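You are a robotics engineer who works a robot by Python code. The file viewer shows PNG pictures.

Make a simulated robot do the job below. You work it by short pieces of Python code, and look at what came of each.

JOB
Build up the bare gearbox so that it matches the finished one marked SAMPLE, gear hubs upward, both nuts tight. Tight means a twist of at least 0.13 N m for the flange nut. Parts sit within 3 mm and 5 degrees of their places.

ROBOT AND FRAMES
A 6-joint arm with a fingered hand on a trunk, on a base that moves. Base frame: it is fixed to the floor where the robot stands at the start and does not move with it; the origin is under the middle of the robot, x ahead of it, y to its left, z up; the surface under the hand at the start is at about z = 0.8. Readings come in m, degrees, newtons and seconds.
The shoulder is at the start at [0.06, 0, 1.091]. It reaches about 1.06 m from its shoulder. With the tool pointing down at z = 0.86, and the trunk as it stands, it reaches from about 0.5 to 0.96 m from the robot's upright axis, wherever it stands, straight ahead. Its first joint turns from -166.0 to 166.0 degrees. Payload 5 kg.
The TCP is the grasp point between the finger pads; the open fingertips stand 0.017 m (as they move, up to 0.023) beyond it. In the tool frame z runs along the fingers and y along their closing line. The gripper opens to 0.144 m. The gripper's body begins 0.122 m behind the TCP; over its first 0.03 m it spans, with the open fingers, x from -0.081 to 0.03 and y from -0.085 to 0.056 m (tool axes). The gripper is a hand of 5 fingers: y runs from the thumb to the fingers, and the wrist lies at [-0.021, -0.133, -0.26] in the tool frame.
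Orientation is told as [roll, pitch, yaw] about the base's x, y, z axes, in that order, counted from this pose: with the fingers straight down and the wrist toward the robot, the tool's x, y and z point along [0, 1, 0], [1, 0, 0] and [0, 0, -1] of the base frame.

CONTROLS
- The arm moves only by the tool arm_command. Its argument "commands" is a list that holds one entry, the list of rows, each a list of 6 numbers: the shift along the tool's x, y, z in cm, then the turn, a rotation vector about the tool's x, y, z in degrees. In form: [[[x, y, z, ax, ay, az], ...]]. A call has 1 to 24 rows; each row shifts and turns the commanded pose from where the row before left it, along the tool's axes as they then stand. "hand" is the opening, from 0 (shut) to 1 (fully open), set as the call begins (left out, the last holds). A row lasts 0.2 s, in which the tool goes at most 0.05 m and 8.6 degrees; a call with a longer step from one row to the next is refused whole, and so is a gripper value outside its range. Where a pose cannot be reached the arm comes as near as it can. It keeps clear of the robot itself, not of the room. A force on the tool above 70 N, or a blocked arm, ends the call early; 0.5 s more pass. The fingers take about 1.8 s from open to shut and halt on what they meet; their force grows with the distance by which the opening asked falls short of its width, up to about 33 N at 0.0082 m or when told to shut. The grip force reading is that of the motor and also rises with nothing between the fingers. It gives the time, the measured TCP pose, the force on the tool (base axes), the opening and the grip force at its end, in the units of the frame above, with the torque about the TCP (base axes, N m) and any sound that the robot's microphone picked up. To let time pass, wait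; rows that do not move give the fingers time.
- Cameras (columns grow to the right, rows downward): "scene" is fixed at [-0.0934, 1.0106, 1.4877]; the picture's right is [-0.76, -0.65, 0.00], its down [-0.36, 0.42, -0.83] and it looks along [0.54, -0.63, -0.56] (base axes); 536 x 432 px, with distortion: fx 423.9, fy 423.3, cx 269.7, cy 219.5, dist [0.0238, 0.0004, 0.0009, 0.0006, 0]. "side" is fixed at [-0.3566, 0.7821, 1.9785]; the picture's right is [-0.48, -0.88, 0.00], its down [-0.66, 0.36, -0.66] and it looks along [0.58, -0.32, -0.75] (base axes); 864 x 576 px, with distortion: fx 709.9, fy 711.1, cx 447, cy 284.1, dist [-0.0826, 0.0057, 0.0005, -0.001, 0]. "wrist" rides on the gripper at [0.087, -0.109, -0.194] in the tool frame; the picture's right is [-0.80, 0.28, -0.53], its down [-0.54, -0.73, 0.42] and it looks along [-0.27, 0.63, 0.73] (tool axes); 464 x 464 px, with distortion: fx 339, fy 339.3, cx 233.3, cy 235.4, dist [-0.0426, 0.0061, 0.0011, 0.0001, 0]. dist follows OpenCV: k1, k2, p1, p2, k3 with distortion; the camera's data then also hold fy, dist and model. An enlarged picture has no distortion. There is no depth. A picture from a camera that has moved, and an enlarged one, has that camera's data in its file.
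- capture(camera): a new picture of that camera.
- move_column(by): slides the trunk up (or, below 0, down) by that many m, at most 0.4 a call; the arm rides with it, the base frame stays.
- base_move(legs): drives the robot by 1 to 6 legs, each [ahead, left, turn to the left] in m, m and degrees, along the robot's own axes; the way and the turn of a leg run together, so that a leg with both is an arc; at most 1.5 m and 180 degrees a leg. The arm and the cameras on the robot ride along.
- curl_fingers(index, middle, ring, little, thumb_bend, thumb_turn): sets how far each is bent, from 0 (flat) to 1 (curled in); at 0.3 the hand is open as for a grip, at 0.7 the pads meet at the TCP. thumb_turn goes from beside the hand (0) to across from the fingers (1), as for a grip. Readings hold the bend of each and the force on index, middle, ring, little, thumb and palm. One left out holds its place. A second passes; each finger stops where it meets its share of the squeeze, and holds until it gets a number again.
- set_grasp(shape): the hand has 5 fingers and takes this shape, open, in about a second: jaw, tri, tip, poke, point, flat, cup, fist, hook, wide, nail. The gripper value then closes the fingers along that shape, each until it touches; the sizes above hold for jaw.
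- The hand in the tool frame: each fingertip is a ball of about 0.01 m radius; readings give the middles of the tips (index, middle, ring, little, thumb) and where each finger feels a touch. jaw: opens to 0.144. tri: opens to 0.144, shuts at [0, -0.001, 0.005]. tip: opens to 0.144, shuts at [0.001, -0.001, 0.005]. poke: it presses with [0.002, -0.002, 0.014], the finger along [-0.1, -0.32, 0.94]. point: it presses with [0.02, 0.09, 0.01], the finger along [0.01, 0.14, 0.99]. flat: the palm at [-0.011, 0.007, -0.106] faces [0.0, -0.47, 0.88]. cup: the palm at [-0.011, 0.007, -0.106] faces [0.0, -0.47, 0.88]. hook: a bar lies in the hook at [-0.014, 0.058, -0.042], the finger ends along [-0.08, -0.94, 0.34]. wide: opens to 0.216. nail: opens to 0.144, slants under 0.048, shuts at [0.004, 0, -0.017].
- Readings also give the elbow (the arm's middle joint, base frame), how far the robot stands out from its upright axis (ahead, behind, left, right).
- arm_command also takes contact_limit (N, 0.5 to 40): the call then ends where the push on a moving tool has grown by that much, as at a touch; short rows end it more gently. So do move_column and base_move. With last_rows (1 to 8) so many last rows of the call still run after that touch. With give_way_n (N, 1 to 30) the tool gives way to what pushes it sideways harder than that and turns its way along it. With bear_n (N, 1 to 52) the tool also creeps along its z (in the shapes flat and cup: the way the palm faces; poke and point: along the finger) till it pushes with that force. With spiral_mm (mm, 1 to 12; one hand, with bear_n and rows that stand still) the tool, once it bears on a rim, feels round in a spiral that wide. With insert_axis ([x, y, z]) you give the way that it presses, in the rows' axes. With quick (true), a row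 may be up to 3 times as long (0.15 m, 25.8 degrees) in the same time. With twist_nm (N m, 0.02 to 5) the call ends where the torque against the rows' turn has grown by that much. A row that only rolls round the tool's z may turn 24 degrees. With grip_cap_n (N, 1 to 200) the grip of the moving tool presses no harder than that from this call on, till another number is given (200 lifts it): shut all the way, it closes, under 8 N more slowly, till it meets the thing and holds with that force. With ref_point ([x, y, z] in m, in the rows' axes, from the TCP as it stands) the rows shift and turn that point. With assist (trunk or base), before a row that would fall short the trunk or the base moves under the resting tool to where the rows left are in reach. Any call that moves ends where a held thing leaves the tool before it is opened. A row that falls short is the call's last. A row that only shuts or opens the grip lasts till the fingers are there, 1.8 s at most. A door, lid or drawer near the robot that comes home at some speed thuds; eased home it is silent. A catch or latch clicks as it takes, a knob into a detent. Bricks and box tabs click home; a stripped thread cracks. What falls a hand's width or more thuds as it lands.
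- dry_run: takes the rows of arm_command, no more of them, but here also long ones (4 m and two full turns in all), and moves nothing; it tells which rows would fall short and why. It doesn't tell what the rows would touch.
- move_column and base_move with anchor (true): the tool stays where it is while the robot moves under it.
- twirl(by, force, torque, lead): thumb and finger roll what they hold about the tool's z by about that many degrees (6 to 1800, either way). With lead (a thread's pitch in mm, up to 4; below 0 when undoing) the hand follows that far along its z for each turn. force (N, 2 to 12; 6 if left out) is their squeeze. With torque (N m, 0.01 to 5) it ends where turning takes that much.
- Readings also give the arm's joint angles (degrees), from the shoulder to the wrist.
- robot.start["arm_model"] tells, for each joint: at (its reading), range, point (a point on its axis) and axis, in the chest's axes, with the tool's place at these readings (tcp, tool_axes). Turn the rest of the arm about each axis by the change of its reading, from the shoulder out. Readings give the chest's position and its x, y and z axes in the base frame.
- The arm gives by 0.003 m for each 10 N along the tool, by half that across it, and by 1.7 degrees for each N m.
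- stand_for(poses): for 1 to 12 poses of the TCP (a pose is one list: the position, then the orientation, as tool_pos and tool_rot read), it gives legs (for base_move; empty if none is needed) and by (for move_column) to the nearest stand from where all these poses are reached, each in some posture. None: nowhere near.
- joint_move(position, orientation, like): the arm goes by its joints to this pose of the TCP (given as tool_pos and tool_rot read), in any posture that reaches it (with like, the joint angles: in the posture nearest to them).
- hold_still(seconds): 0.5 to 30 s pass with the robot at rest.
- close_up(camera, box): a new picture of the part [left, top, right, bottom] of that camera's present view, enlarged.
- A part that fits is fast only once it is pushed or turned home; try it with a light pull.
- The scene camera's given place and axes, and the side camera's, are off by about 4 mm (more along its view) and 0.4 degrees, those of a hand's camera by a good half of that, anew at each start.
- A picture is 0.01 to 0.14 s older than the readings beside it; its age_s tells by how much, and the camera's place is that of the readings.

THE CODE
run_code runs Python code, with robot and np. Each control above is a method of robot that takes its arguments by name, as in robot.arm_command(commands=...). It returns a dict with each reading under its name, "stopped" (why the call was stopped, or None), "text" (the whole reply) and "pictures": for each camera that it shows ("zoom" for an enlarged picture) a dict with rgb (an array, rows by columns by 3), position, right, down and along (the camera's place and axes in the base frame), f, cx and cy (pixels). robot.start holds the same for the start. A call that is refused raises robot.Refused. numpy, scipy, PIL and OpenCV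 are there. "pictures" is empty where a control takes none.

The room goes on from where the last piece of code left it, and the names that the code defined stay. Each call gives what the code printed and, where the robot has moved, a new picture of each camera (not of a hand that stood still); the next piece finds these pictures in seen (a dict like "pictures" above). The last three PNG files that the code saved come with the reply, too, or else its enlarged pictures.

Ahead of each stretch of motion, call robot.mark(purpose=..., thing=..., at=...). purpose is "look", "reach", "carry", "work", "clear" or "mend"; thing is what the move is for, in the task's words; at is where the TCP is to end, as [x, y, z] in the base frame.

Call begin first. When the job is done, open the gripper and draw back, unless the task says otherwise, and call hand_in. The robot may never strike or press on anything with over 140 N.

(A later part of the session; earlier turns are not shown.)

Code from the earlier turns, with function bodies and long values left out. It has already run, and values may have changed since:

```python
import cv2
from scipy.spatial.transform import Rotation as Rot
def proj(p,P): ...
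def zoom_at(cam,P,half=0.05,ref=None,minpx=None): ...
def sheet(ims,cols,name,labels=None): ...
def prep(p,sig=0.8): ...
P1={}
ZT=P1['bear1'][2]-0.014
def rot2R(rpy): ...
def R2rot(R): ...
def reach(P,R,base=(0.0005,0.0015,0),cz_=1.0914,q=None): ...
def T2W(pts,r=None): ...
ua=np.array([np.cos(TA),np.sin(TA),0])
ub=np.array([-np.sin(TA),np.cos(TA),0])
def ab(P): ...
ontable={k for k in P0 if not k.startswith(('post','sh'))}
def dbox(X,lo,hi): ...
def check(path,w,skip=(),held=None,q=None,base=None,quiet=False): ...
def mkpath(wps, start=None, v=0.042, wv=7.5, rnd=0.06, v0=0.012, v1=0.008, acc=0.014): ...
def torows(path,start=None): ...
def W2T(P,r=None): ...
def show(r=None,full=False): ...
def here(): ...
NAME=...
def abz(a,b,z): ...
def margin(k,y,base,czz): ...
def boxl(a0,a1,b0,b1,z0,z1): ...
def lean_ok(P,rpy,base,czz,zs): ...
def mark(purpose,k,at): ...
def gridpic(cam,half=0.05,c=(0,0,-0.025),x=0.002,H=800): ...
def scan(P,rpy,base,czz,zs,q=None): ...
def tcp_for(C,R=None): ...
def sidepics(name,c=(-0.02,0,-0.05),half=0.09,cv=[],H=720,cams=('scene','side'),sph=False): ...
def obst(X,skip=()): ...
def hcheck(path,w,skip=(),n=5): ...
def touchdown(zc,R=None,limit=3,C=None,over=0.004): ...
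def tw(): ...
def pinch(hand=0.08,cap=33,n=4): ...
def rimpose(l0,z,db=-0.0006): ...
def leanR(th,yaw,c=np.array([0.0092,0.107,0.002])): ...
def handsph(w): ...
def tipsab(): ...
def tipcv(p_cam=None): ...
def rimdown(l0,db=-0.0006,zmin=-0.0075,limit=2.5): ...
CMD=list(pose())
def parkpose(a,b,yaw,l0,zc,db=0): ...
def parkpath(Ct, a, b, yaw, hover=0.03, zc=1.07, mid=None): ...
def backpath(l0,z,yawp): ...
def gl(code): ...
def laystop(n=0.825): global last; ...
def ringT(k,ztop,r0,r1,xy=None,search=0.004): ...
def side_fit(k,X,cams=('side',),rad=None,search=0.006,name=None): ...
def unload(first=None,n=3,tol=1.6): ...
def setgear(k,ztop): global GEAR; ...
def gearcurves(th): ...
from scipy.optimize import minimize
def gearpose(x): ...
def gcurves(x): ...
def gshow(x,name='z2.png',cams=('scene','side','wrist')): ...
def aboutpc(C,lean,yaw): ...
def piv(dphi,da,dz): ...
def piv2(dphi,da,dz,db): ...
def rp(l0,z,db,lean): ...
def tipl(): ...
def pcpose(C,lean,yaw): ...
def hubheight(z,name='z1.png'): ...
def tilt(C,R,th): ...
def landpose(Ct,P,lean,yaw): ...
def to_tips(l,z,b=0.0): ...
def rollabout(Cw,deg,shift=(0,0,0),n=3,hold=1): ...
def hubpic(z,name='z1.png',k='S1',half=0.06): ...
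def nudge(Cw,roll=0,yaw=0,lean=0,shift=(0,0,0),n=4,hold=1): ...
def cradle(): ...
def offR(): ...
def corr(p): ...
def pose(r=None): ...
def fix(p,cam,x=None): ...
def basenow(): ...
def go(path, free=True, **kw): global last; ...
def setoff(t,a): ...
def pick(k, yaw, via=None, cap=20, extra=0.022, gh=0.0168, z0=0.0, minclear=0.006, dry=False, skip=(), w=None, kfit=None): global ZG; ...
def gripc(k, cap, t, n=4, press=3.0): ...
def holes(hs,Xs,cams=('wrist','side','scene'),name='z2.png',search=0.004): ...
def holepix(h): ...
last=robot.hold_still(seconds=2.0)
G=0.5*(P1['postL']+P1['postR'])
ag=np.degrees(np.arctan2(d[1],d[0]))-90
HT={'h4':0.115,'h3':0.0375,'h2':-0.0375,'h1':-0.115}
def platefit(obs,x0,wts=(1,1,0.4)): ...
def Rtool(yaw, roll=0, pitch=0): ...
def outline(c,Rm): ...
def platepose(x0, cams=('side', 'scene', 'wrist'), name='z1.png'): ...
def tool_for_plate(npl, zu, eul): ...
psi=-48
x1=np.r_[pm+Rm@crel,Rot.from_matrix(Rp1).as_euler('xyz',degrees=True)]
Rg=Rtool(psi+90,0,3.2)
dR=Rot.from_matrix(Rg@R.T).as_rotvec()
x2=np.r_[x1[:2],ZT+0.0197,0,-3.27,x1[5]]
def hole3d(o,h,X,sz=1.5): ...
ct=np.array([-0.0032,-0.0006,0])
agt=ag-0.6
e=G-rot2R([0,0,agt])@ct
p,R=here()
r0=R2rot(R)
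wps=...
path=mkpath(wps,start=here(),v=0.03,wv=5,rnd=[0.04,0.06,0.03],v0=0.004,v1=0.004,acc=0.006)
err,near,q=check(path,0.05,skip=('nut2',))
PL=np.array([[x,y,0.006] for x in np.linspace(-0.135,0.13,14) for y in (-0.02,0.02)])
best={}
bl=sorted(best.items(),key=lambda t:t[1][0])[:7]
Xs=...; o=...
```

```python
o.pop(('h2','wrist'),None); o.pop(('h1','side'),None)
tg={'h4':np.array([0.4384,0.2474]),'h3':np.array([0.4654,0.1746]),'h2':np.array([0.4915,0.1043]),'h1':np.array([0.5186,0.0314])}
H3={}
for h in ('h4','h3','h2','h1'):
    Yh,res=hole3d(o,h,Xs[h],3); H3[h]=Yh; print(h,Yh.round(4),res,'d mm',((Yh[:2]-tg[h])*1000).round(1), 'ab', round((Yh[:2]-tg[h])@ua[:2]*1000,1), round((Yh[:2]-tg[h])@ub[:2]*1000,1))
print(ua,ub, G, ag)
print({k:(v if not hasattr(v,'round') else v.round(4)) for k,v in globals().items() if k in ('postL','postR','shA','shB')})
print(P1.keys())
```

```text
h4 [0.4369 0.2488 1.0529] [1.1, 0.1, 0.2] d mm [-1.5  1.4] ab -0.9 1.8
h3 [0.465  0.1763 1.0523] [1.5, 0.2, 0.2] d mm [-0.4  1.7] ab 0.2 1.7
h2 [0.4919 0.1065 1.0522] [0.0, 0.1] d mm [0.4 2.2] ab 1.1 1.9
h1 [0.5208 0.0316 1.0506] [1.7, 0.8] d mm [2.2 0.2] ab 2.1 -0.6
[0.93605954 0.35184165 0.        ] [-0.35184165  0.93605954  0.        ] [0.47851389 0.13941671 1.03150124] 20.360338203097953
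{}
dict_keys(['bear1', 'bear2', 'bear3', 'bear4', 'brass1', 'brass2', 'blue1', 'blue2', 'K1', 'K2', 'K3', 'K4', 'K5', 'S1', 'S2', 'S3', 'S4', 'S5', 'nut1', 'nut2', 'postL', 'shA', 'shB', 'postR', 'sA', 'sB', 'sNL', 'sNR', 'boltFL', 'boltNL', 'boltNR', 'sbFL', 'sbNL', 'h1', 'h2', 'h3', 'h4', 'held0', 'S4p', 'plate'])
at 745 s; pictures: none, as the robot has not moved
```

View /workdir/runs/start0/z2.png

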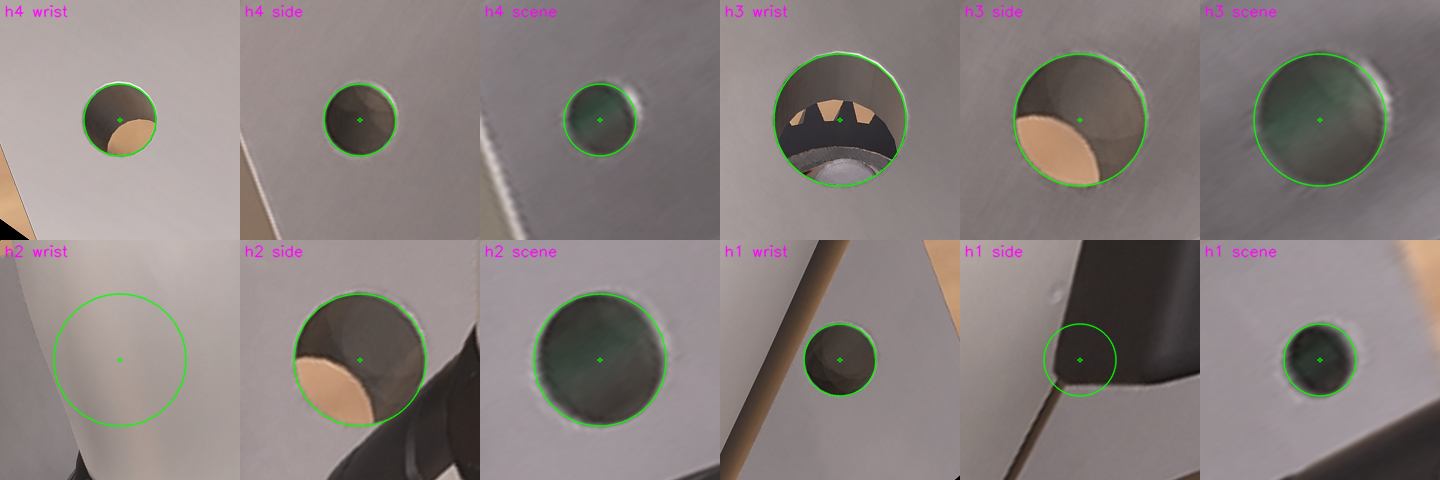

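```python
def hs2(o,h,X):
    oo={k:v for k,v in o.items() if k[1]!='wrist'}
    return hole3d(oo,h,X,30)
for h in ('h4','h3','h2'):
    Yh,res=hs2(o,h,Xs[h]); print(h,Yh.round(4),res,'ab', round((Yh[:2]-tg[h])@ua[:2]*1000,1), round((Yh[:2]-tg[h])@ub[:2]*1000,1))
Cw=np.array([G[0],G[1],1.052])
path=nudge(Cw,yaw=-0.7,shift=-0.0006*ua-0.0018*ub+np.array([0,0,-0.005]),n=4,hold=1)
robot.mark(purpose='carry',thing='cover plate',at=[round(float(x),4) for x in path[-1][0]+np.array([0,0,-0.026])])
go(path,free=False,contact_limit=3)
Xs={h:np.array([*tg[h],1.047]) for h in tg}
o=holes(list(Xs),list(Xs.values()))
```

```text
h4 [0.4368 0.2491 1.0533] [0.0, 0.0] ab -0.9 2.1
h3 [0.4647 0.1768 1.0528] [0.0, 0.0] ab 0.2 2.3
h2 [0.4918 0.1065 1.0523] [0.0, 0.1] ab 1.1 2.0
t 746.1 pos [0.4774, 0.1436, 1.0468] rot [0.0, -0.1, 19.4] F [0.6, 0.6, -4.4] M [-0.01, 0.0, 0.01] w 0.0426 grip 29.9 ff [14.9, 13.9, 0.0, 0.0, 28.7, 0.0]
  >> touch: [[0.0119, 0.0246, 0.0066], [-0.0135, 0.0249, 0.006], -, -, [0.0, -0.0275, 0.0039]]
  miss mm [-0.6  1.1  0.4]
h4 wrist [1.4 1.3] [6.1]
h4 side [ 1.6 -0. ] [5.9]
h4 scene [ 2.2 -2.1] [5.7]
h3 wrist [0.7 0.5] [11.1]
h3 side [0.8 0.4] [10.7]
h3 scene [ 1.3 -1.2] [10.7]
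h2 wrist [-0.6  3.9] [11.9]
h2 side [0.2 0.5] [10.7]
h2 scene [ 0.4 -0.5] [10.7]
h1 wrist [-1.1  0.1] [5.9]
h1 side [-2.5  0.8] [4.5]
h1 scene [-0.8  0.8] [5.7]
at 746 s; pictures: scene, wrist, side, z2.png
```

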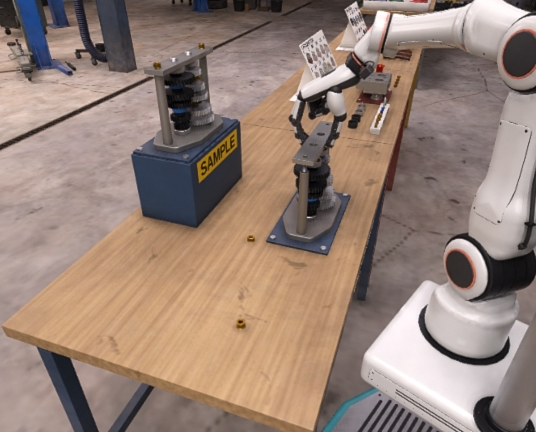

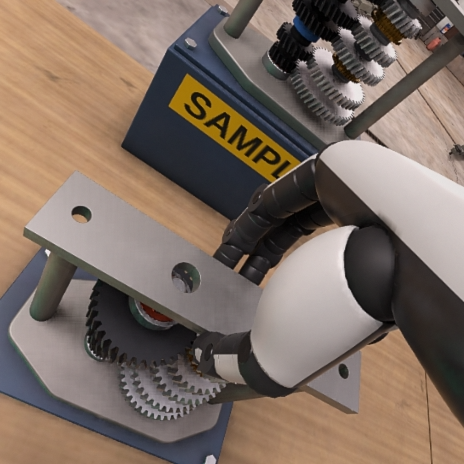

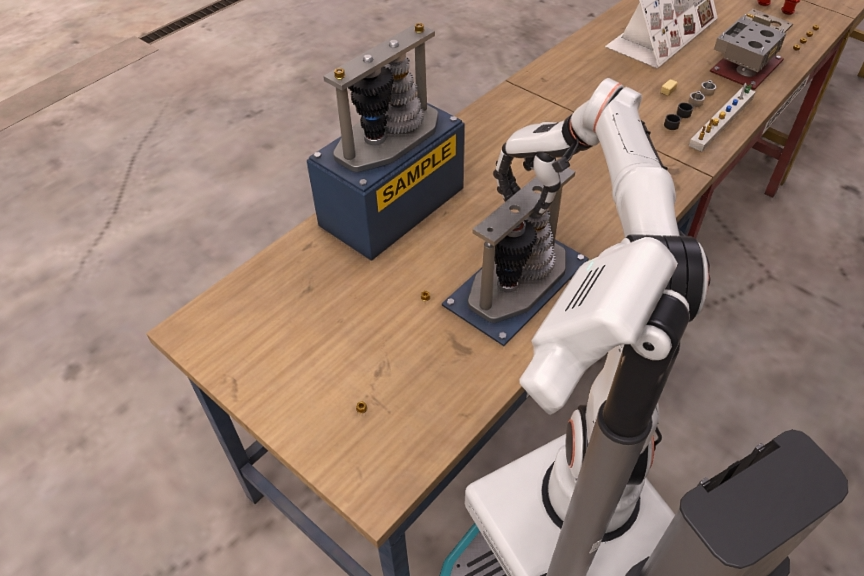

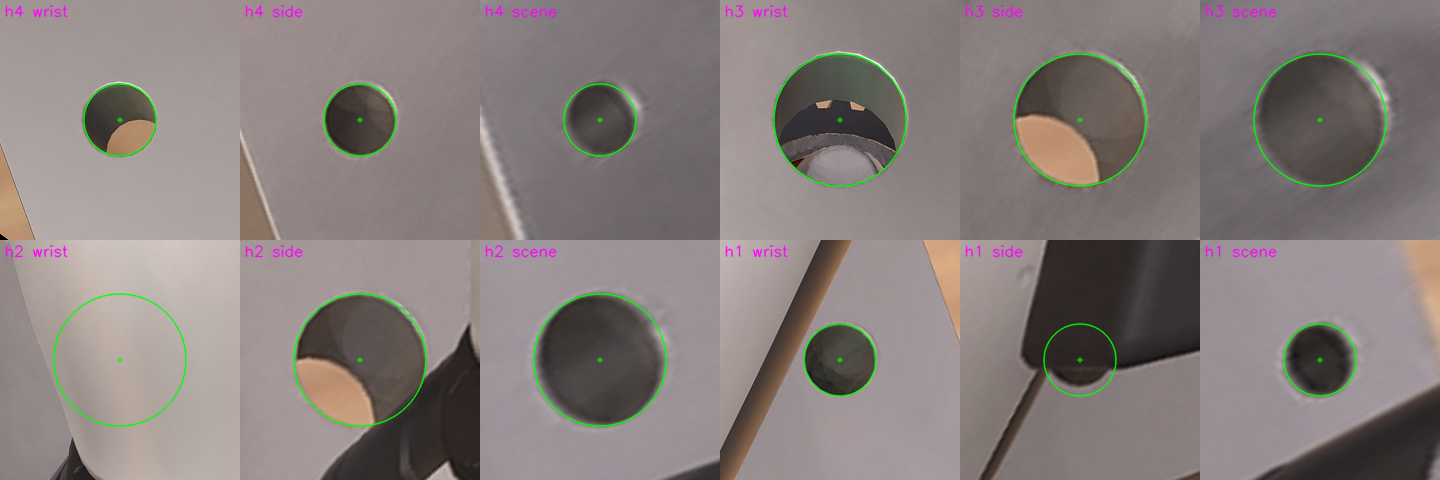

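```python
o.pop(('h2','wrist'),None); o.pop(('h1','side'),None)
for h in ('h4','h3','h2'):
    Yh,res=hs2(o,h,Xs[h]); print(h,Yh.round(4),res,'ab', round((Yh[:2]-tg[h])@ua[:2]*1000,1), round((Yh[:2]-tg[h])@ub[:2]*1000,1))
c,p=o['h1','scene']; r=c-p['position']
for z in (1.0465,1.047,1.0475,1.048):
    Yh=p['position']+r*(z-p['position'][2])/r[2]; print(z,round((Yh[:2]-tg['h1'])@ua[:2]*1000,1), round((Yh[:2]-tg['h1'])@ub[:2]*1000,1))
for k in ('postL','shA','shB','postR'): print(k,P1[k])
print(R2rot(CMD[1]),R2rot(pose()[1]))
```

```text
h4 [0.4384 0.2484 1.0488] [0.0, 0.0] ab 0.4 0.9
h3 [0.4651 0.1758 1.0483] [0.0, 0.0] ab 0.1 1.3
h2 [0.4909 0.1054 1.0478] [0.0, 0.1] ab -0.2 1.2
1.0465 -0.2 -0.3
1.047 -0.4 1.0
1.0475 -0.7 2.3
1.048 -1.0 3.5
postL [0.43844156 0.24739669 1.03151906]
shA [0.4654382  0.17464723 1.02910271]
shB [0.49153555 0.10429483 1.02908817]
postR [0.51858622 0.03143673 1.03148342]
[ 2.2700087e-04 -1.3650188e-01  1.9219436e+01] [ 0.   -0.1  19.11]
at 746 s; pictures: none, as the robot has not moved
```

```python
p,R=here(); d=-0.0012*ub
path=[(p+d*0.6+[0,0,-0.0008],R),(p+d+[0,0,-0.0016],R),(p+d+[0,0,-0.0028],R)]+[(p+d+[0,0,-0.0028-0.0016*i],R) for i in range(1,7)]
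go(path,free=False,contact_limit=3)
```

```text
t 748.2 pos [0.4792, 0.1424, 1.0355] rot [0.0, 0.0, 19.4] F [-0.5, -0.2, -4.3] M [-0.02, 0.01, 0.0] w 0.0426 grip 29.8 ff [14.9, 14.0, 0.0, 0.0, 28.8, 0.0]
  >> touch: [[0.0126, 0.025, 0.0051], [-0.0129, 0.0245, 0.0055], -, -, [0.0002, -0.0268, 0.004]]
  miss mm [0.8 1.  1.5]
at 748 s; pictures: scene, wrist, side
```

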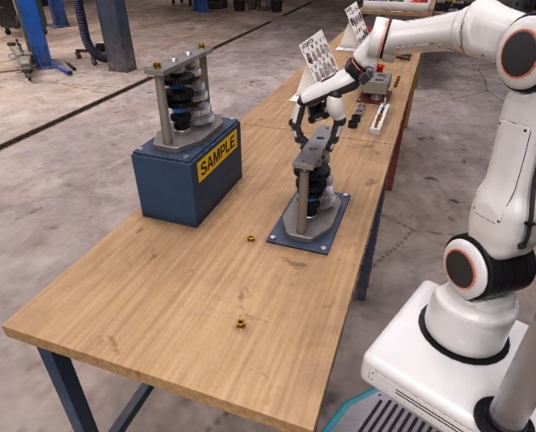

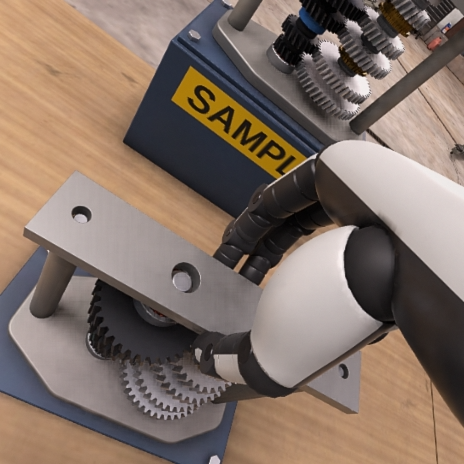

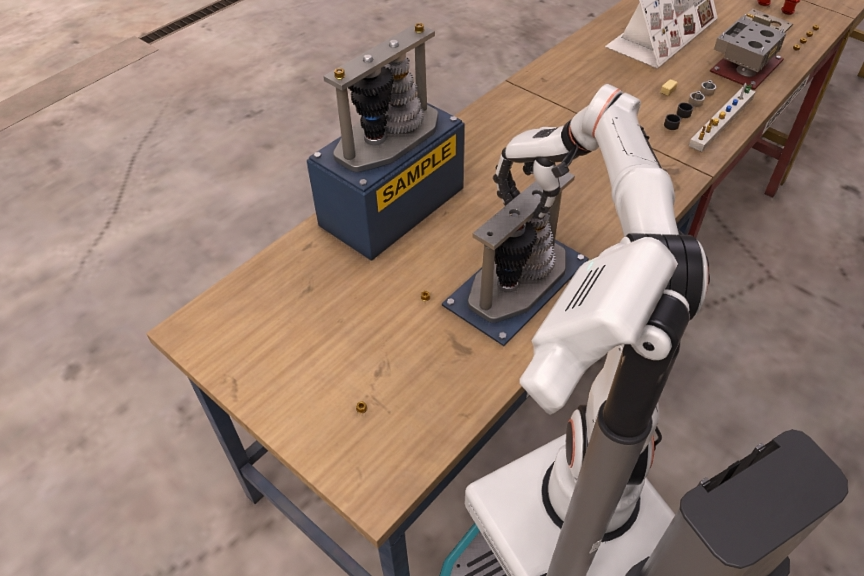

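```python
p,R=here()
path=[(p+[0,0,-z],R) for z in (0.003,0.006,0.009,0.011,0.0125,0.014,0.015,0.016,0.017)]
go(path,free=False,contact_limit=4.5)
```

```text
t 750.8 pos [0.4784, 0.1424, 1.0194] rot [0.0, 0.0, 19.4] F [-0.1, -1.1, -3.1] M [0.02, 0.03, 0.02] w 0.043 grip 30.5 ff [14.5, 14.7, 0.0, 0.1, 29.7, 0.0]
  >> touch: [[0.0112, 0.0249, 0.0065], [-0.0131, 0.025, 0.0067], -, -, [0.0002, -0.0273, 0.0036]]
  >> stopped in row 9: the force on the tool changed by as much as was asked; the commanded pose now lies on the row's line, as far along as the tool got
  miss mm [-0.   1.   2.4]
at 751 s; pictures: scene, wrist, side
```

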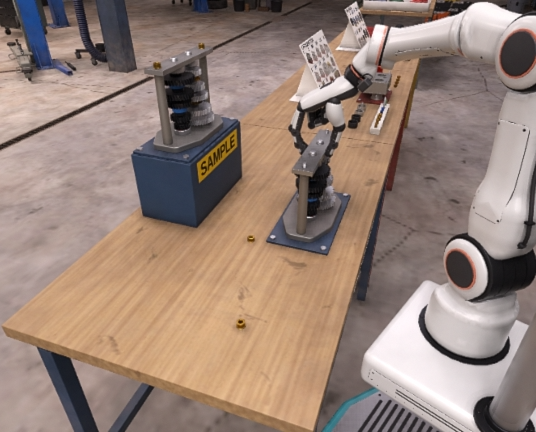

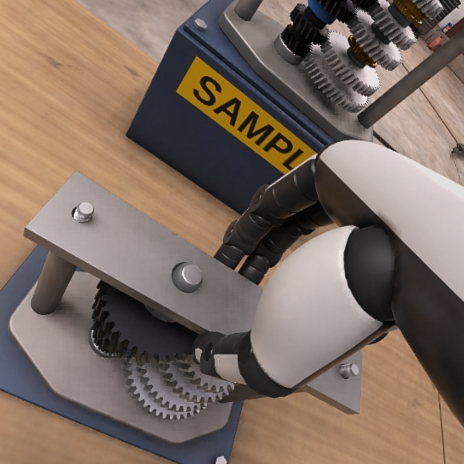

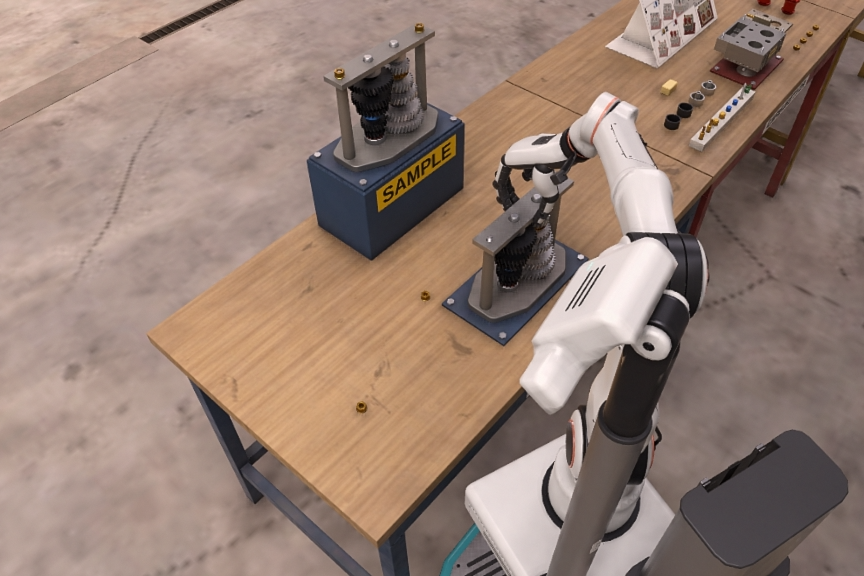

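```python
ref=fix(robot.capture(camera='wrist')['pictures']['wrist'],'wrist')
ims=[]
for cam,P,hf in (('wrist',[0.4384,0.2474,1.02],0.025),('wrist',[0.5186,0.0314,1.02],0.03),('scene',[0.4384,0.2474,1.015],0.03),('side',P1['sNL'],0.03),('scene',P1['sNL'],0.03),('side',P1['nut2'],0.03),('scene',P1['nut2'],0.03),('side',P1['nut1'],0.03),('scene',P1['nut1'],0.03)):
    raw=zoom_at(cam,np.array(P),hf,ref=ref if cam=='wrist' else None); p=fix(raw,cam); im=raw['rgb']; u=proj(p,np.array(P))[0]
    h=int(hf*p['f']/np.linalg.norm(np.array(P)-p['position'])); h=min(h,im.shape[0]//2)
    x0=int(np.clip(u[0]-h,0,im.shape[1]-2*h)); y0=int(np.clip(u[1]-h,0,im.shape[0]-2*h))
    ims.append(cv2.resize(np.ascontiguousarray(im[y0:y0+2*h,x0:x0+2*h]),(400,400),interpolation=cv2.INTER_CUBIC))
sheet(ims,3,'z1.png')
print(P1['sNL'],P1['sNR'],P1['nut1'],P1['nut2'])
n2=side_fit('nut2',P1['nut2'],cams=('side','scene'),name='z2.png',search=0.008); n1=side_fit('nut1',P1['nut1'],cams=('side','scene'),name='z3.png')
```

```text
[0.79575052 0.37908448 1.233419  ] [0.87666963 0.16308241 1.23342602] [0.35197997 0.57648362 0.8122717 ] [0.53949586 0.34183391 0.81227597]
side nut2 [0.5391 0.3382 0.8123] [-0.4 -3.6  0. ]
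scene nut2 [0.5391 0.3383 0.8123] [-0.4 -3.5  0. ]
side nut1 [0.352  0.5765 0.8123] [-0. -0.  0.]
scene nut1 [0.352  0.5766 0.8123] [0.  0.1 0. ]
at 751 s; pictures: z1.png, z2.png, z3.png
```

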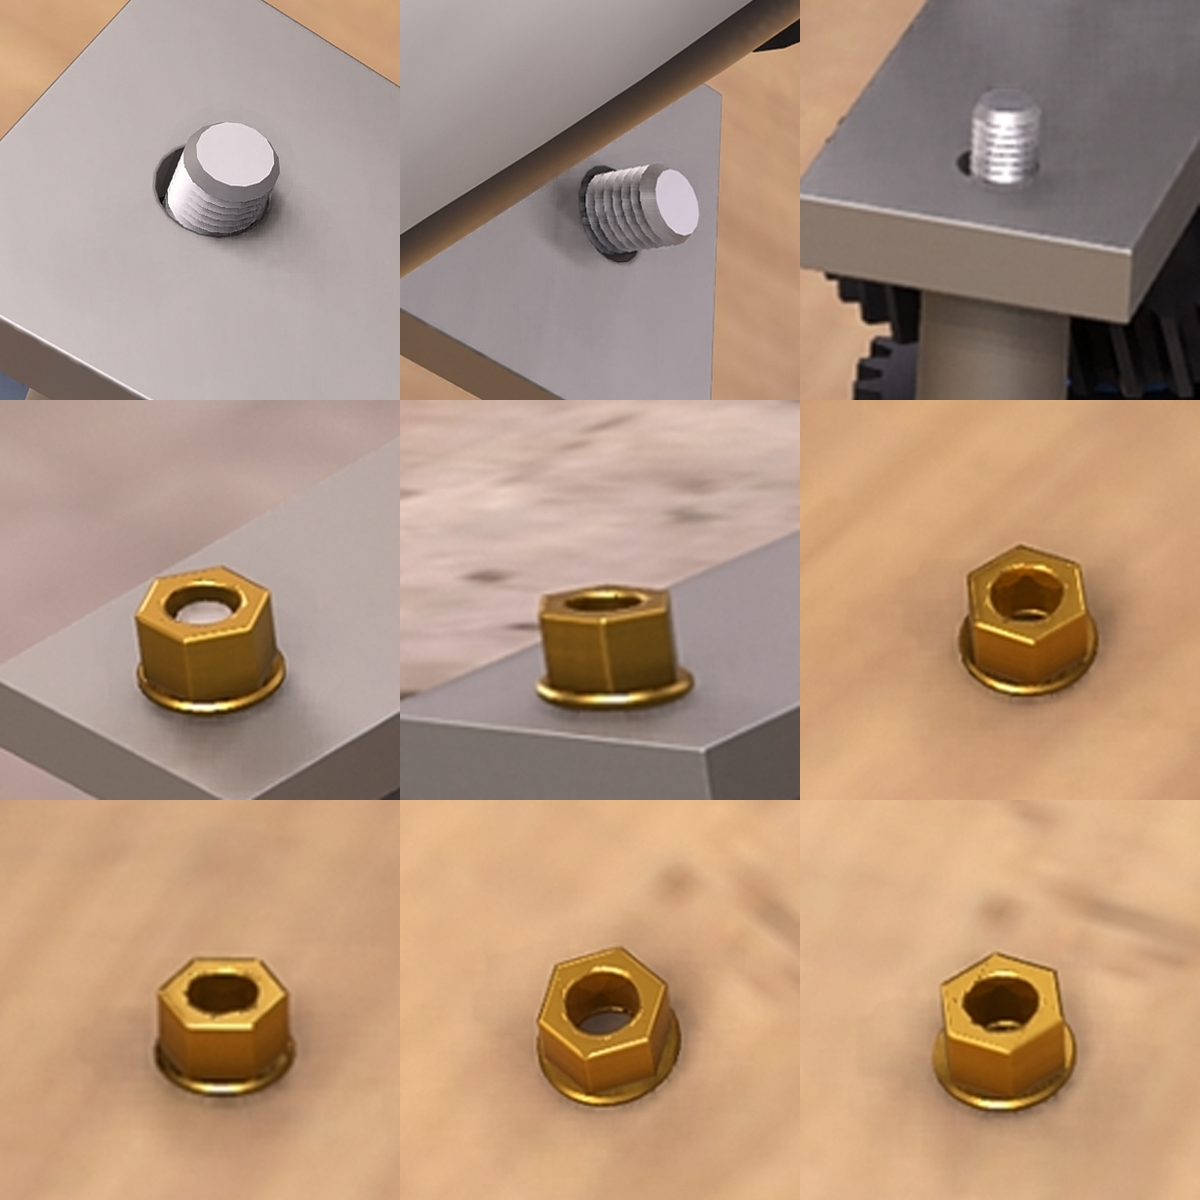

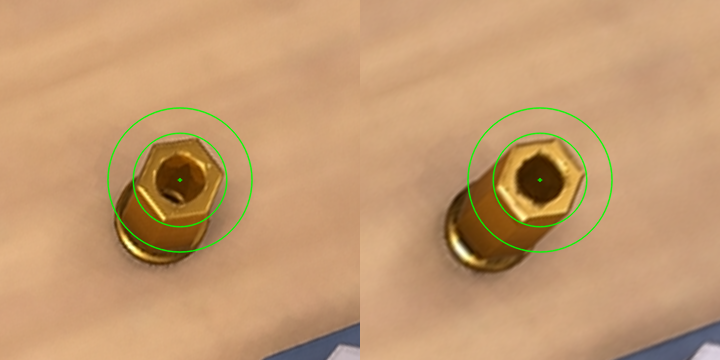

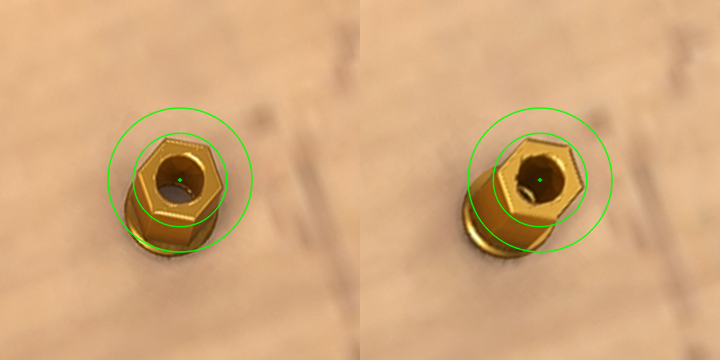

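```python
from scipy.ndimage import map_coordinates
def hexfit(p,X,search=0.001,fitz=False):
    g=prep(p)
    def samp(P):
        u=proj(p,P); return np.stack([map_coordinates(g[:,:,c],[u[:,1],u[:,0]],order=1,mode='nearest') for c in range(3)],1)
    ts=np.linspace(-0.42,0.42,13)
    def sc(x):
        cx_,cy_,ph,af=x; s_=0; P=[];N=[]
        for i in range(6):
            a=np.radians(ph+60*i); n=np.array([np.cos(a),np.sin(a),0]); t=np.array([-n[1],n[0],0])
            P+= [np.array([cx_/1000,cy_/1000,X[2]])+n*af/2000+t*tt*af/1000*0.577 for tt in ts]; N+=[n]*len(ts)
        P=np.array(P);N=np.array(N)
        return -np.sqrt(np.linalg.norm(samp(P+N*0.0003)-samp(P-N*0.0003),axis=1)+0.01).mean()
    best=min((sc([X[0]*1000,X[1]*1000,ph,af]),ph,af) for ph in range(0,60,3) for af in (15.5,16,16.5,17))
    x0=np.array([X[0]*1000,X[1]*1000,best[1],best[2]])
    r=minimize(sc,x0,method='Nelder-Mead',options=dict(xatol=0.01,fatol=1e-6,initial_simplex=x0+np.vstack([np.zeros(4),np.diag([.3,.3,2,.3])])))
    return r.x
P1['nut2']=np.array([0.5391,0.33825,0.8123])
for k in ('nut1','nut2'):
    for cam in ('side','scene'):
        raw=zoom_at(cam,P1[k],0.03); prep(raw); p=fix(raw,cam); print(k,cam,hexfit(p,P1[k]).round(2))
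base,czz=basenow(); print(base,czz)
for k,z in (('nut2',0.805),('nut1',0.805),('postL',1.03),('postR',1.03)):
    print(k); q=np.array(last['joint angles'],float)
    for yaw in range(20,-61,-20): q,e,s=reach([P1[k][0],P1[k][1],z],Rtool(yaw),base,czz,q)
    for yaw in range(-60,141,15):
        q,e,s=reach([P1[k][0],P1[k][1],z],Rtool(yaw),base,czz,q); print('  ',yaw,q.round(0),round(e,4),np.round(s,3))
```

```text
nut1 side [352.11 576.53  49.78  17.09]
nut1 scene [352.03 576.34  51.08  17.38]
nut2 side [539.29 338.19   7.33  17.2 ]
nut2 scene [539.28 338.7    9.32  16.82]
(np.float64(-0.07194621930977024), np.float64(0.30620912223582797), -0.3129183105829231) 0.9986
nut2
   -60 [-17.  20.   0. 113. -66.  58.  96.] 0.0 1
   -45 [-15.  17.   0. 118. -68.  45.  91.] 0.0 0.085
   -30 [-11.  13.   0. 123. -68.  31.  84.] 0.0 0.059
   -15 [ -7.  12.   0. 125. -62.  18.  70.] 0.0 0.033
   0 [ -2.  12.   0. 125. -12.   7.   9.] 0.0 0.015
   15 [  3.  13.   0. 123.  49.  15. -71.] 0.0 0.029
   30 [  6.  16.   0. 120.  51.  29. -94.] 0.0 0.055
   45 [   9.   19.    0.  114.   45.   42. -108.] 0.0 0.081
   60 [  10.   24.    0.  108.   36.   55. -120.] 0.0 0.104
   75 [  10.   28.    0.  100.   27.   68. -131.] 0.0 0.114
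   90 [  10.   33.    0.   93.   17.   80. -143.] 0.0 0.112
   105 [   8.   38.    0.   85.    7.   91. -155.] 0.0 0.105
   120 [   6.   42.    0.   78.   -3.  102. -167.] 0.0 0.095
   135 [   4.   45.    0.   72.  -14.  112. -172.] 0.0479 0.086
nut1
   -60 [-54.  18.   0. 116. -59.  80. 112.] 0.0 1
   -45 [-54.  14.   0. 123. -63.  70. 108.] 0.0 0.123
   -30 [-54.   9.   0. 129. -67.  59. 104.] 0.0 0.111
   -15 [-51.   5.   0. 134. -70.  47. 100.] 0.0 0.089
   0 [-48.   1.   0. 139. -74.  34.  94.] 0.0 0.063
   15 [-42.  -2.   0. 141. -74.  20.  85.] 0.0 0.036
   30 [-36.  -2.   0. 142. -49.   5.  50.] 0.0 0.01
   45 [ -30.   -1.    0.  141. -112.  -12.  106.] 0.0 0.021
   60 [ -25.    2.    0.  137. -107.  -26.   92.] 0.0 0.048
   75 [ -22.    6.    0.  133. -108.  -39.   86.] 0.0 0.074
   90 [ -20.   10.    0.  127. -111.  -51.   81.] 0.0 0.099
   105 [ -20.   15.    0.  121. -115.  -62.   78.] 0.0 0.117
   120 [ -21.   20.    0.  114. -117.  -72.   75.] 0.0 0.123
   135 [ -22.   24.    0.  108. -120.  -82.   71.] 0.0 0.121
postL
   -60 [ -8. -13.   0. 117. -59.  77.  59.] 0.0 1
   -45 [ -4. -17.   0. 121. -51.  64.  46.] 0.0 0.106
   -30 [  1. -20.   0. 123. -38.  54.  26.] 0.0 0.086
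   -15 [  7. -21.   0. 124. -19.  47.  -1.] 0.0 0.074
   0 [ 14. -20.   0. 123.  -0.  48. -33.] 0.0 0.077
   15 [ 19. -16.   0. 120.  12.  56. -62.] 0.0 0.092
   30 [ 22. -12.   0. 116.  17.  66. -85.] 0.0 0.113
   45 [  24.   -6.    0.  111.   16.   78. -104.] 0.0 0.129
   60 [  24.   -1.    0.  105.   12.   90. -121.] 0.0 0.127
   75 [  23.    5.    0.   99.    5.  102. -137.] 0.0 0.121
   90 [  22.   10.    0.   92.   -3.  113. -152.] 0.0 0.112
   105 [  19.   15.    0.   87.  -14.  125. -169.] 0.0 0.099
   120 [  16.   18.    0.   81.  -26.  137. -172.] 0.0768 0.085
   135 [  13.   21.    0.   77.  -40.  148. -172.] 0.178 0.066
postR
   -60 [ 20.   5.   0.  99. -46.  59.  38.] 0.0 1
   -45 [ 24.   3.   0. 101. -31.  49.  17.] 0.0 0.093
   -30 [ 29.   3.   0. 101. -13.  46. -10.] 0.0 0.087
   -15 [ 33.   4.   0.  99.   3.  49. -40.] 0.0 0.094
   0 [ 36.   8.   0.  95.  13.  58. -65.] 0.0 0.105
   15 [ 39.  12.   0.  89.  15.  70. -86.] 0.0 0.108
   30 [  40.   18.    0.   82.   13.   83. -104.] 0.0 0.104
   45 [  40.   24.    0.   74.    8.   97. -120.] 0.0 0.095
   60 [  39.   31.    0.   64.   -0.  113. -137.] 0.0 0.082
   75 [  38.   38.    0.   53.  -12.  130. -156.] 0.0 0.063
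   90 [  36.   45.    0.   40.  -32.  153. -172.] 0.054 0.033
   105 [  34.   48.    0.   34.  -56.  164. -172.] 0.2028 0.016
   120 [  32.   47.    0.   34.  -70.  164. -172.] 0.3128 0.015
   135 [  29.   45.    0.   36.  -79.  164. -172.] 0.395 0.016
at 751 s; pictures: 1286_zoom.png, 1287_zoom.png, 1288_zoom.png
```

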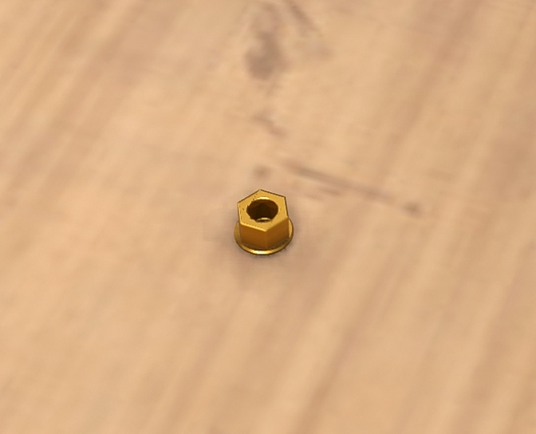

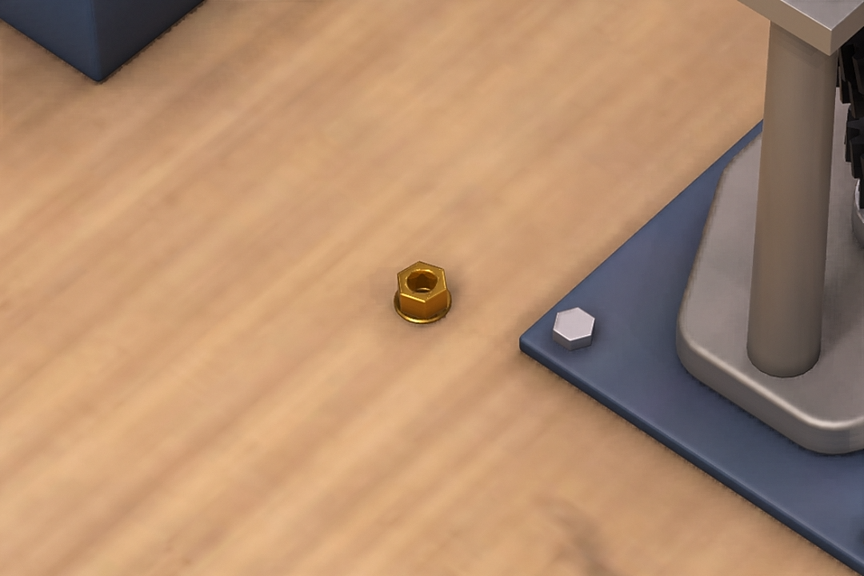

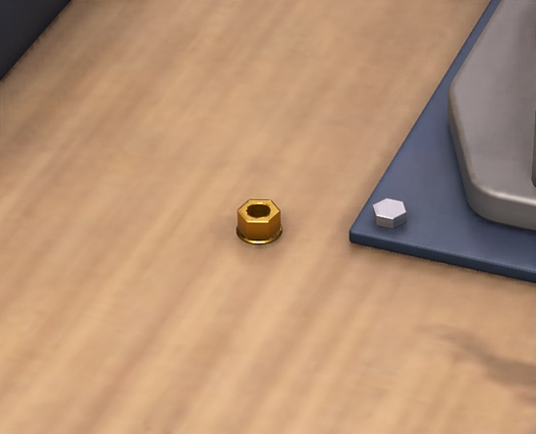

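```python
MEND=False
p,R=here()
path=[(p,R)]*3+mkpath([(p+[0,0,0.035],R2rot(R)),(p+[0.004,0.02,0.075],R2rot(R)-[0,0,6])],start=(p,R),rnd=0.02,v0=0.004,v1=0.012,acc=0.008)
mark('clear','plate',path[-1][0])
go(path,hand=0.47)
last=robot.set_grasp(shape='nail'); SHAPE='nail'; show(full=True); print(last['fingertips']); print(last['text'])
```

```text
t 754.1 pos [0.482, 0.1623, 1.094] rot [-0.2, 0.0, 13.6] F [0.2, -0.1, -0.4] M [0.01, -0.01, -0.01] w 0.0678 grip 0.1 ff [0.0, 0.0, 0.0, 0.0, 0.1, 0.1]
  tips [[0.0123, 0.0439, 0.0057], [-0.012, 0.0437, 0.0051], [-0.0009, -0.0467, 0.0031]]
  miss mm [-0.3 -0.1 -0.4]
t 755.0 pos [0.4821, 0.1623, 1.0939] rot [-0.2, 0.0, 13.6] F [-0.2, -1.0, -0.9] M [0.01, 0.0, -0.02] w 0.1329 grip 0.1 ff [0.0, 0.1, 0.1, 0.0, 0.0, 0.0]
  tips [[0.002, 0.0777, 0.0054], [-0.0128, -0.0046, -0.0639], [0.0005, -0.0826, 0.0023]]
[[0.002, 0.0777, 0.0054], [-0.0128, -0.0046, -0.0639], [-0.035, -0.0106, -0.0792], [-0.0515, -0.0121, -0.088], [0.0005, -0.0826, 0.0023]]
clock: 755.0
tool_pos: [0.4821, 0.1623, 1.0939]
tool_rot: [-0.2, 0.0, 13.6]
ft_force: [-0.2, -1.0, -0.9]
moment: [0.01, 0.0, -0.02]
gripper_width: 0.1329
gripper_force: 0.1
shape: nail
bend: [0.31, 0.92, 0.95, 0.96, 0.34, 0.98]
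finger forces: [0.0, 0.1, 0.1, 0.0, 0.0, 0.0]
fingertips: [[0.002, 0.0777, 0.0054], [-0.0128, -0.0046, -0.0639], [-0.035, -0.0106, -0.0792], [-0.0515, -0.0121, -0.088], [0.0005, -0.0826, 0.0023]]
joint angles: [27.7, -5.4, 0.0, 100.9, 9.2, 68.1, -69.4]
elbow: [-0.009, 0.3026, 1.3546]
trunk travel left (down, up): [-0.409, 0.181]
robot x, y, heading: [-0.0754, 0.3034, -0.1]
stands out: [0.646, 0.319, 0.319, 0.319]
chest position: [-0.0733, 0.3051, 0.9986]
chest axes: [[1.0, -0.0004, -0.0006], [0.0004, 1.0, 0.0], [0.0006, 0.0, 1.0]]
at 755 s; pictures: scene, wrist, side
```

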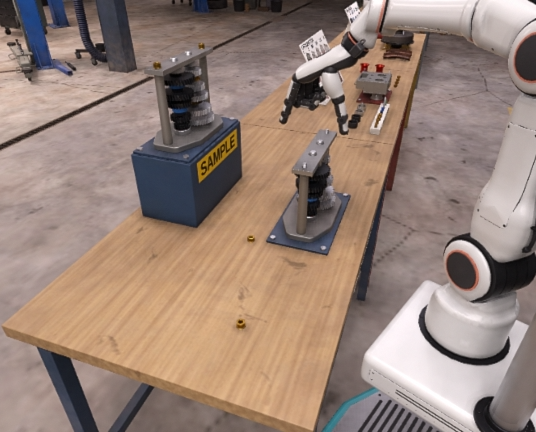

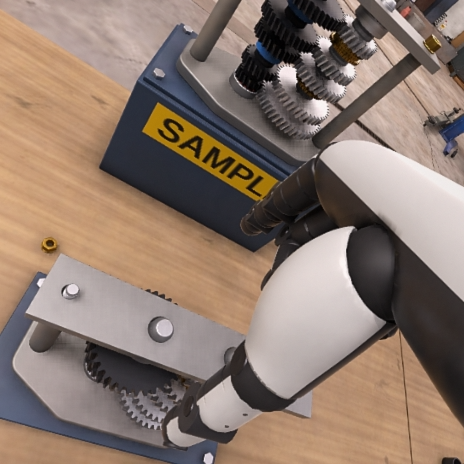

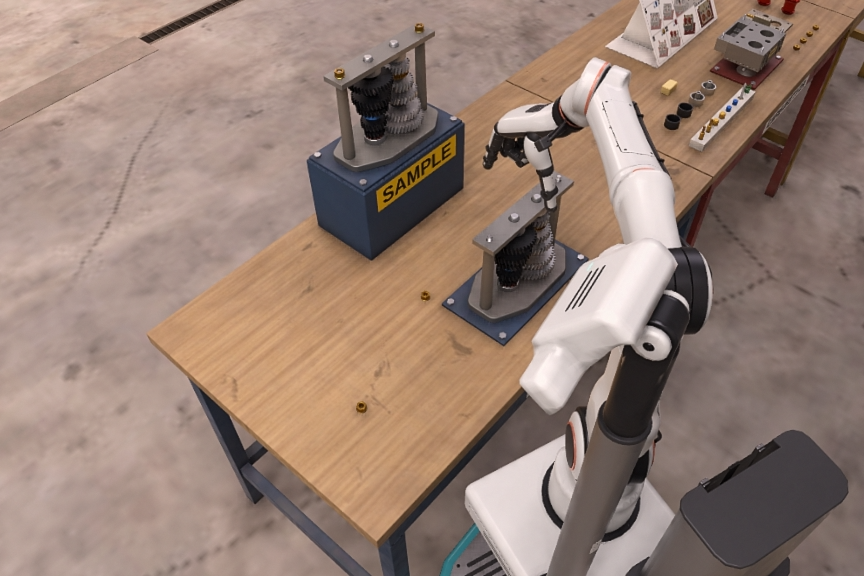

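```python
print(ontable)
_ob4=obst
def obst(X,skip=()):
    D=_ob4(X,skip); g=ab(G)
    D['cover']=dbox(X,[g[0]-0.024,g[1]-0.137,1.008],[g[0]+0.024,g[1]+0.137,1.022])
    return {k:v for k,v in D.items() if k not in skip}
P1['nut1']=np.array([0.35205,0.5765,0.8123]); P1['nut2']=np.array([0.5392,0.3383,0.8123])
X=P1['nut2']
path=mkpath([([0.535,0.34,1.10],-45),([X[0],X[1],0.96],-51.7),([X[0],X[1],0.83],-51.7)],start=here(),rnd=[0.08,0.04],v1=0.004,acc=0.012)
check(path,0.032,skip=('nut2',))
print(robot.dry_run(commands=[torows(path,tuple(CMD))])['text'])
```

```text
{'nut2', 'nut1'}
rows 17 ik err 0.0000 max dq [ 6.  4.  0.  4. 11.  6. 18.] q end [-16.  16.   0. 115. -65.  53.  89.] 
  nearest [('cover', (0.0286, 13, 28)), ('on_K5', (0.0426, 13, 21)), ('postL', (0.0434, 13, 28)), ('gbase', (0.0466, 16, 10))]
every row is in reach
fingertips at the last pose, as now bent (base frame): [[0.589, 0.277, 0.826], [0.526, 0.336, 0.897], [0.505, 0.326, 0.909], [0.491, 0.318, 0.918], [0.488, 0.405, 0.828]]
at 757 s; pictures: scene, wrist, side
```

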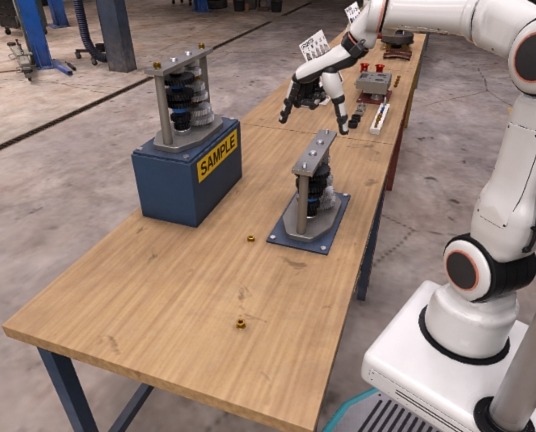

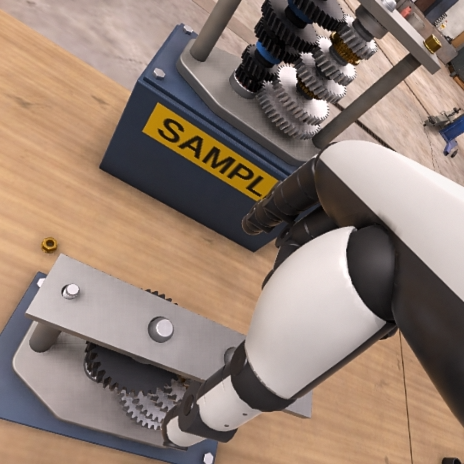

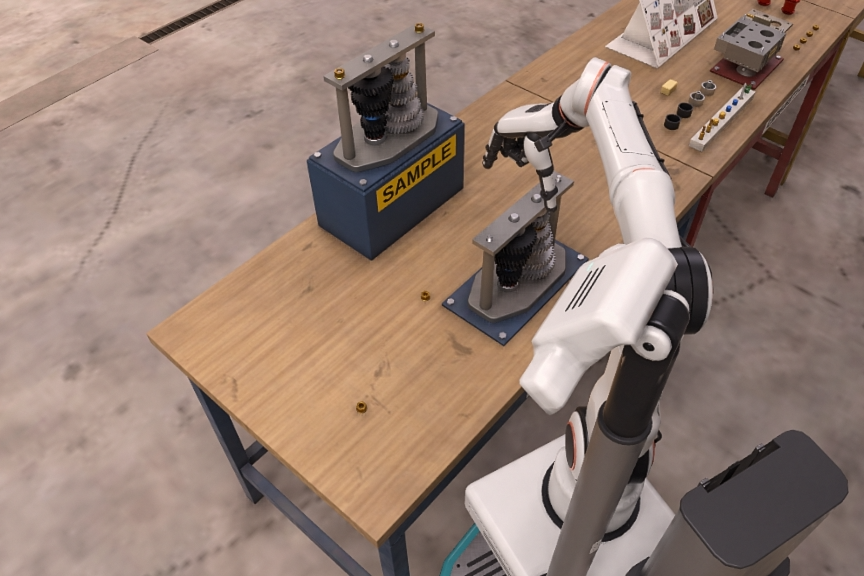

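```python
NAME['nut']='flange nut'
R=Rtool(-51.7); T=X-R@np.array([0.003,0,0])
path=mkpath([([0.54,0.345,1.10],-45),([T[0],T[1],0.96],-51.7),([T[0],T[1],0.812],-51.7)],start=here(),rnd=[0.08,0.04],v1=0.004,acc=0.012)
e,near,q=check(path,0.032,skip=('nut2',)); assert near[0][1][0]>0.015
mark('reach','nut2',[T[0],T[1],0.796]); go(path,hand=0.032/0.144)
def look(Ps,name='z1.png',n=450,cols=3):
    ref=fix(robot.capture(camera='wrist')['pictures']['wrist'],'wrist'); ims=[]; out={}
    for cam,P,hf in Ps:
        P=np.array(P,float); raw=zoom_at(cam,P,hf,ref=ref if cam=='wrist' else None); prep(raw); p=fix(raw,cam); im=raw['rgb']; u=proj(p,P)[0]; out[cam]=p
        h=int(hf*p['f']/np.linalg.norm(P-p['position'])); h=min(h,im.shape[0]//2)
        x0=int(np.clip(u[0]-h,0,im.shape[1]-2*h)); y0=int(np.clip(u[1]-h,0,im.shape[0]-2*h))
        ims.append(cv2.resize(np.ascontiguousarray(im[y0:y0+2*h,x0:x0+2*h]),(n,n),interpolation=cv2.INTER_CUBIC))
    if name: sheet(ims,cols,name)
    return out
pp=look([('wrist',X+[0,0,0.008],0.04),('side',X+[0,0,0.008],0.045),('scene',X+[0,0,0.008],0.045)],n=600)
print(hexfit(pp['wrist'],X).round(2)); print(last['fingertips'])
```

```text
rows 18 ik err 0.0000 max dq [ 6.  3.  0.  4. 11.  6. 17.] q end [-16.  17.   0. 116. -66.  51.  92.] 
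  nearest [('cover', (0.0257, 13, 28)), ('gbase', (0.034, 17, 10)), ('boltFL', (0.0388, 17, 16)), ('on_K5', (0.0403, 14, 21))]
t 761.7 pos [0.536, 0.3392, 0.8112] rot [0.2, -0.1, -51.4] F [-0.3, 0.1, 0.5] M [0.0, 0.01, 0.02] w 0.0305 grip 0.1 ff [0.1, 0.0, 0.0, 0.0, 0.1, 0.0]
  tips [[0.0034, 0.0258, -0.016], [-0.0129, -0.0053, -0.0667], [0.0028, -0.0269, -0.0183]]
  miss mm [ 0.5  1.  -0.8]
[539.62 338.48   6.42  16.72]
[[0.0034, 0.0258, -0.016], [-0.0129, -0.0053, -0.0667], [-0.0361, -0.0095, -0.0794], [-0.0521, -0.012, -0.0881], [0.0028, -0.0269, -0.0183]]
at 762 s; pictures: scene, wrist, side, z1.png
```

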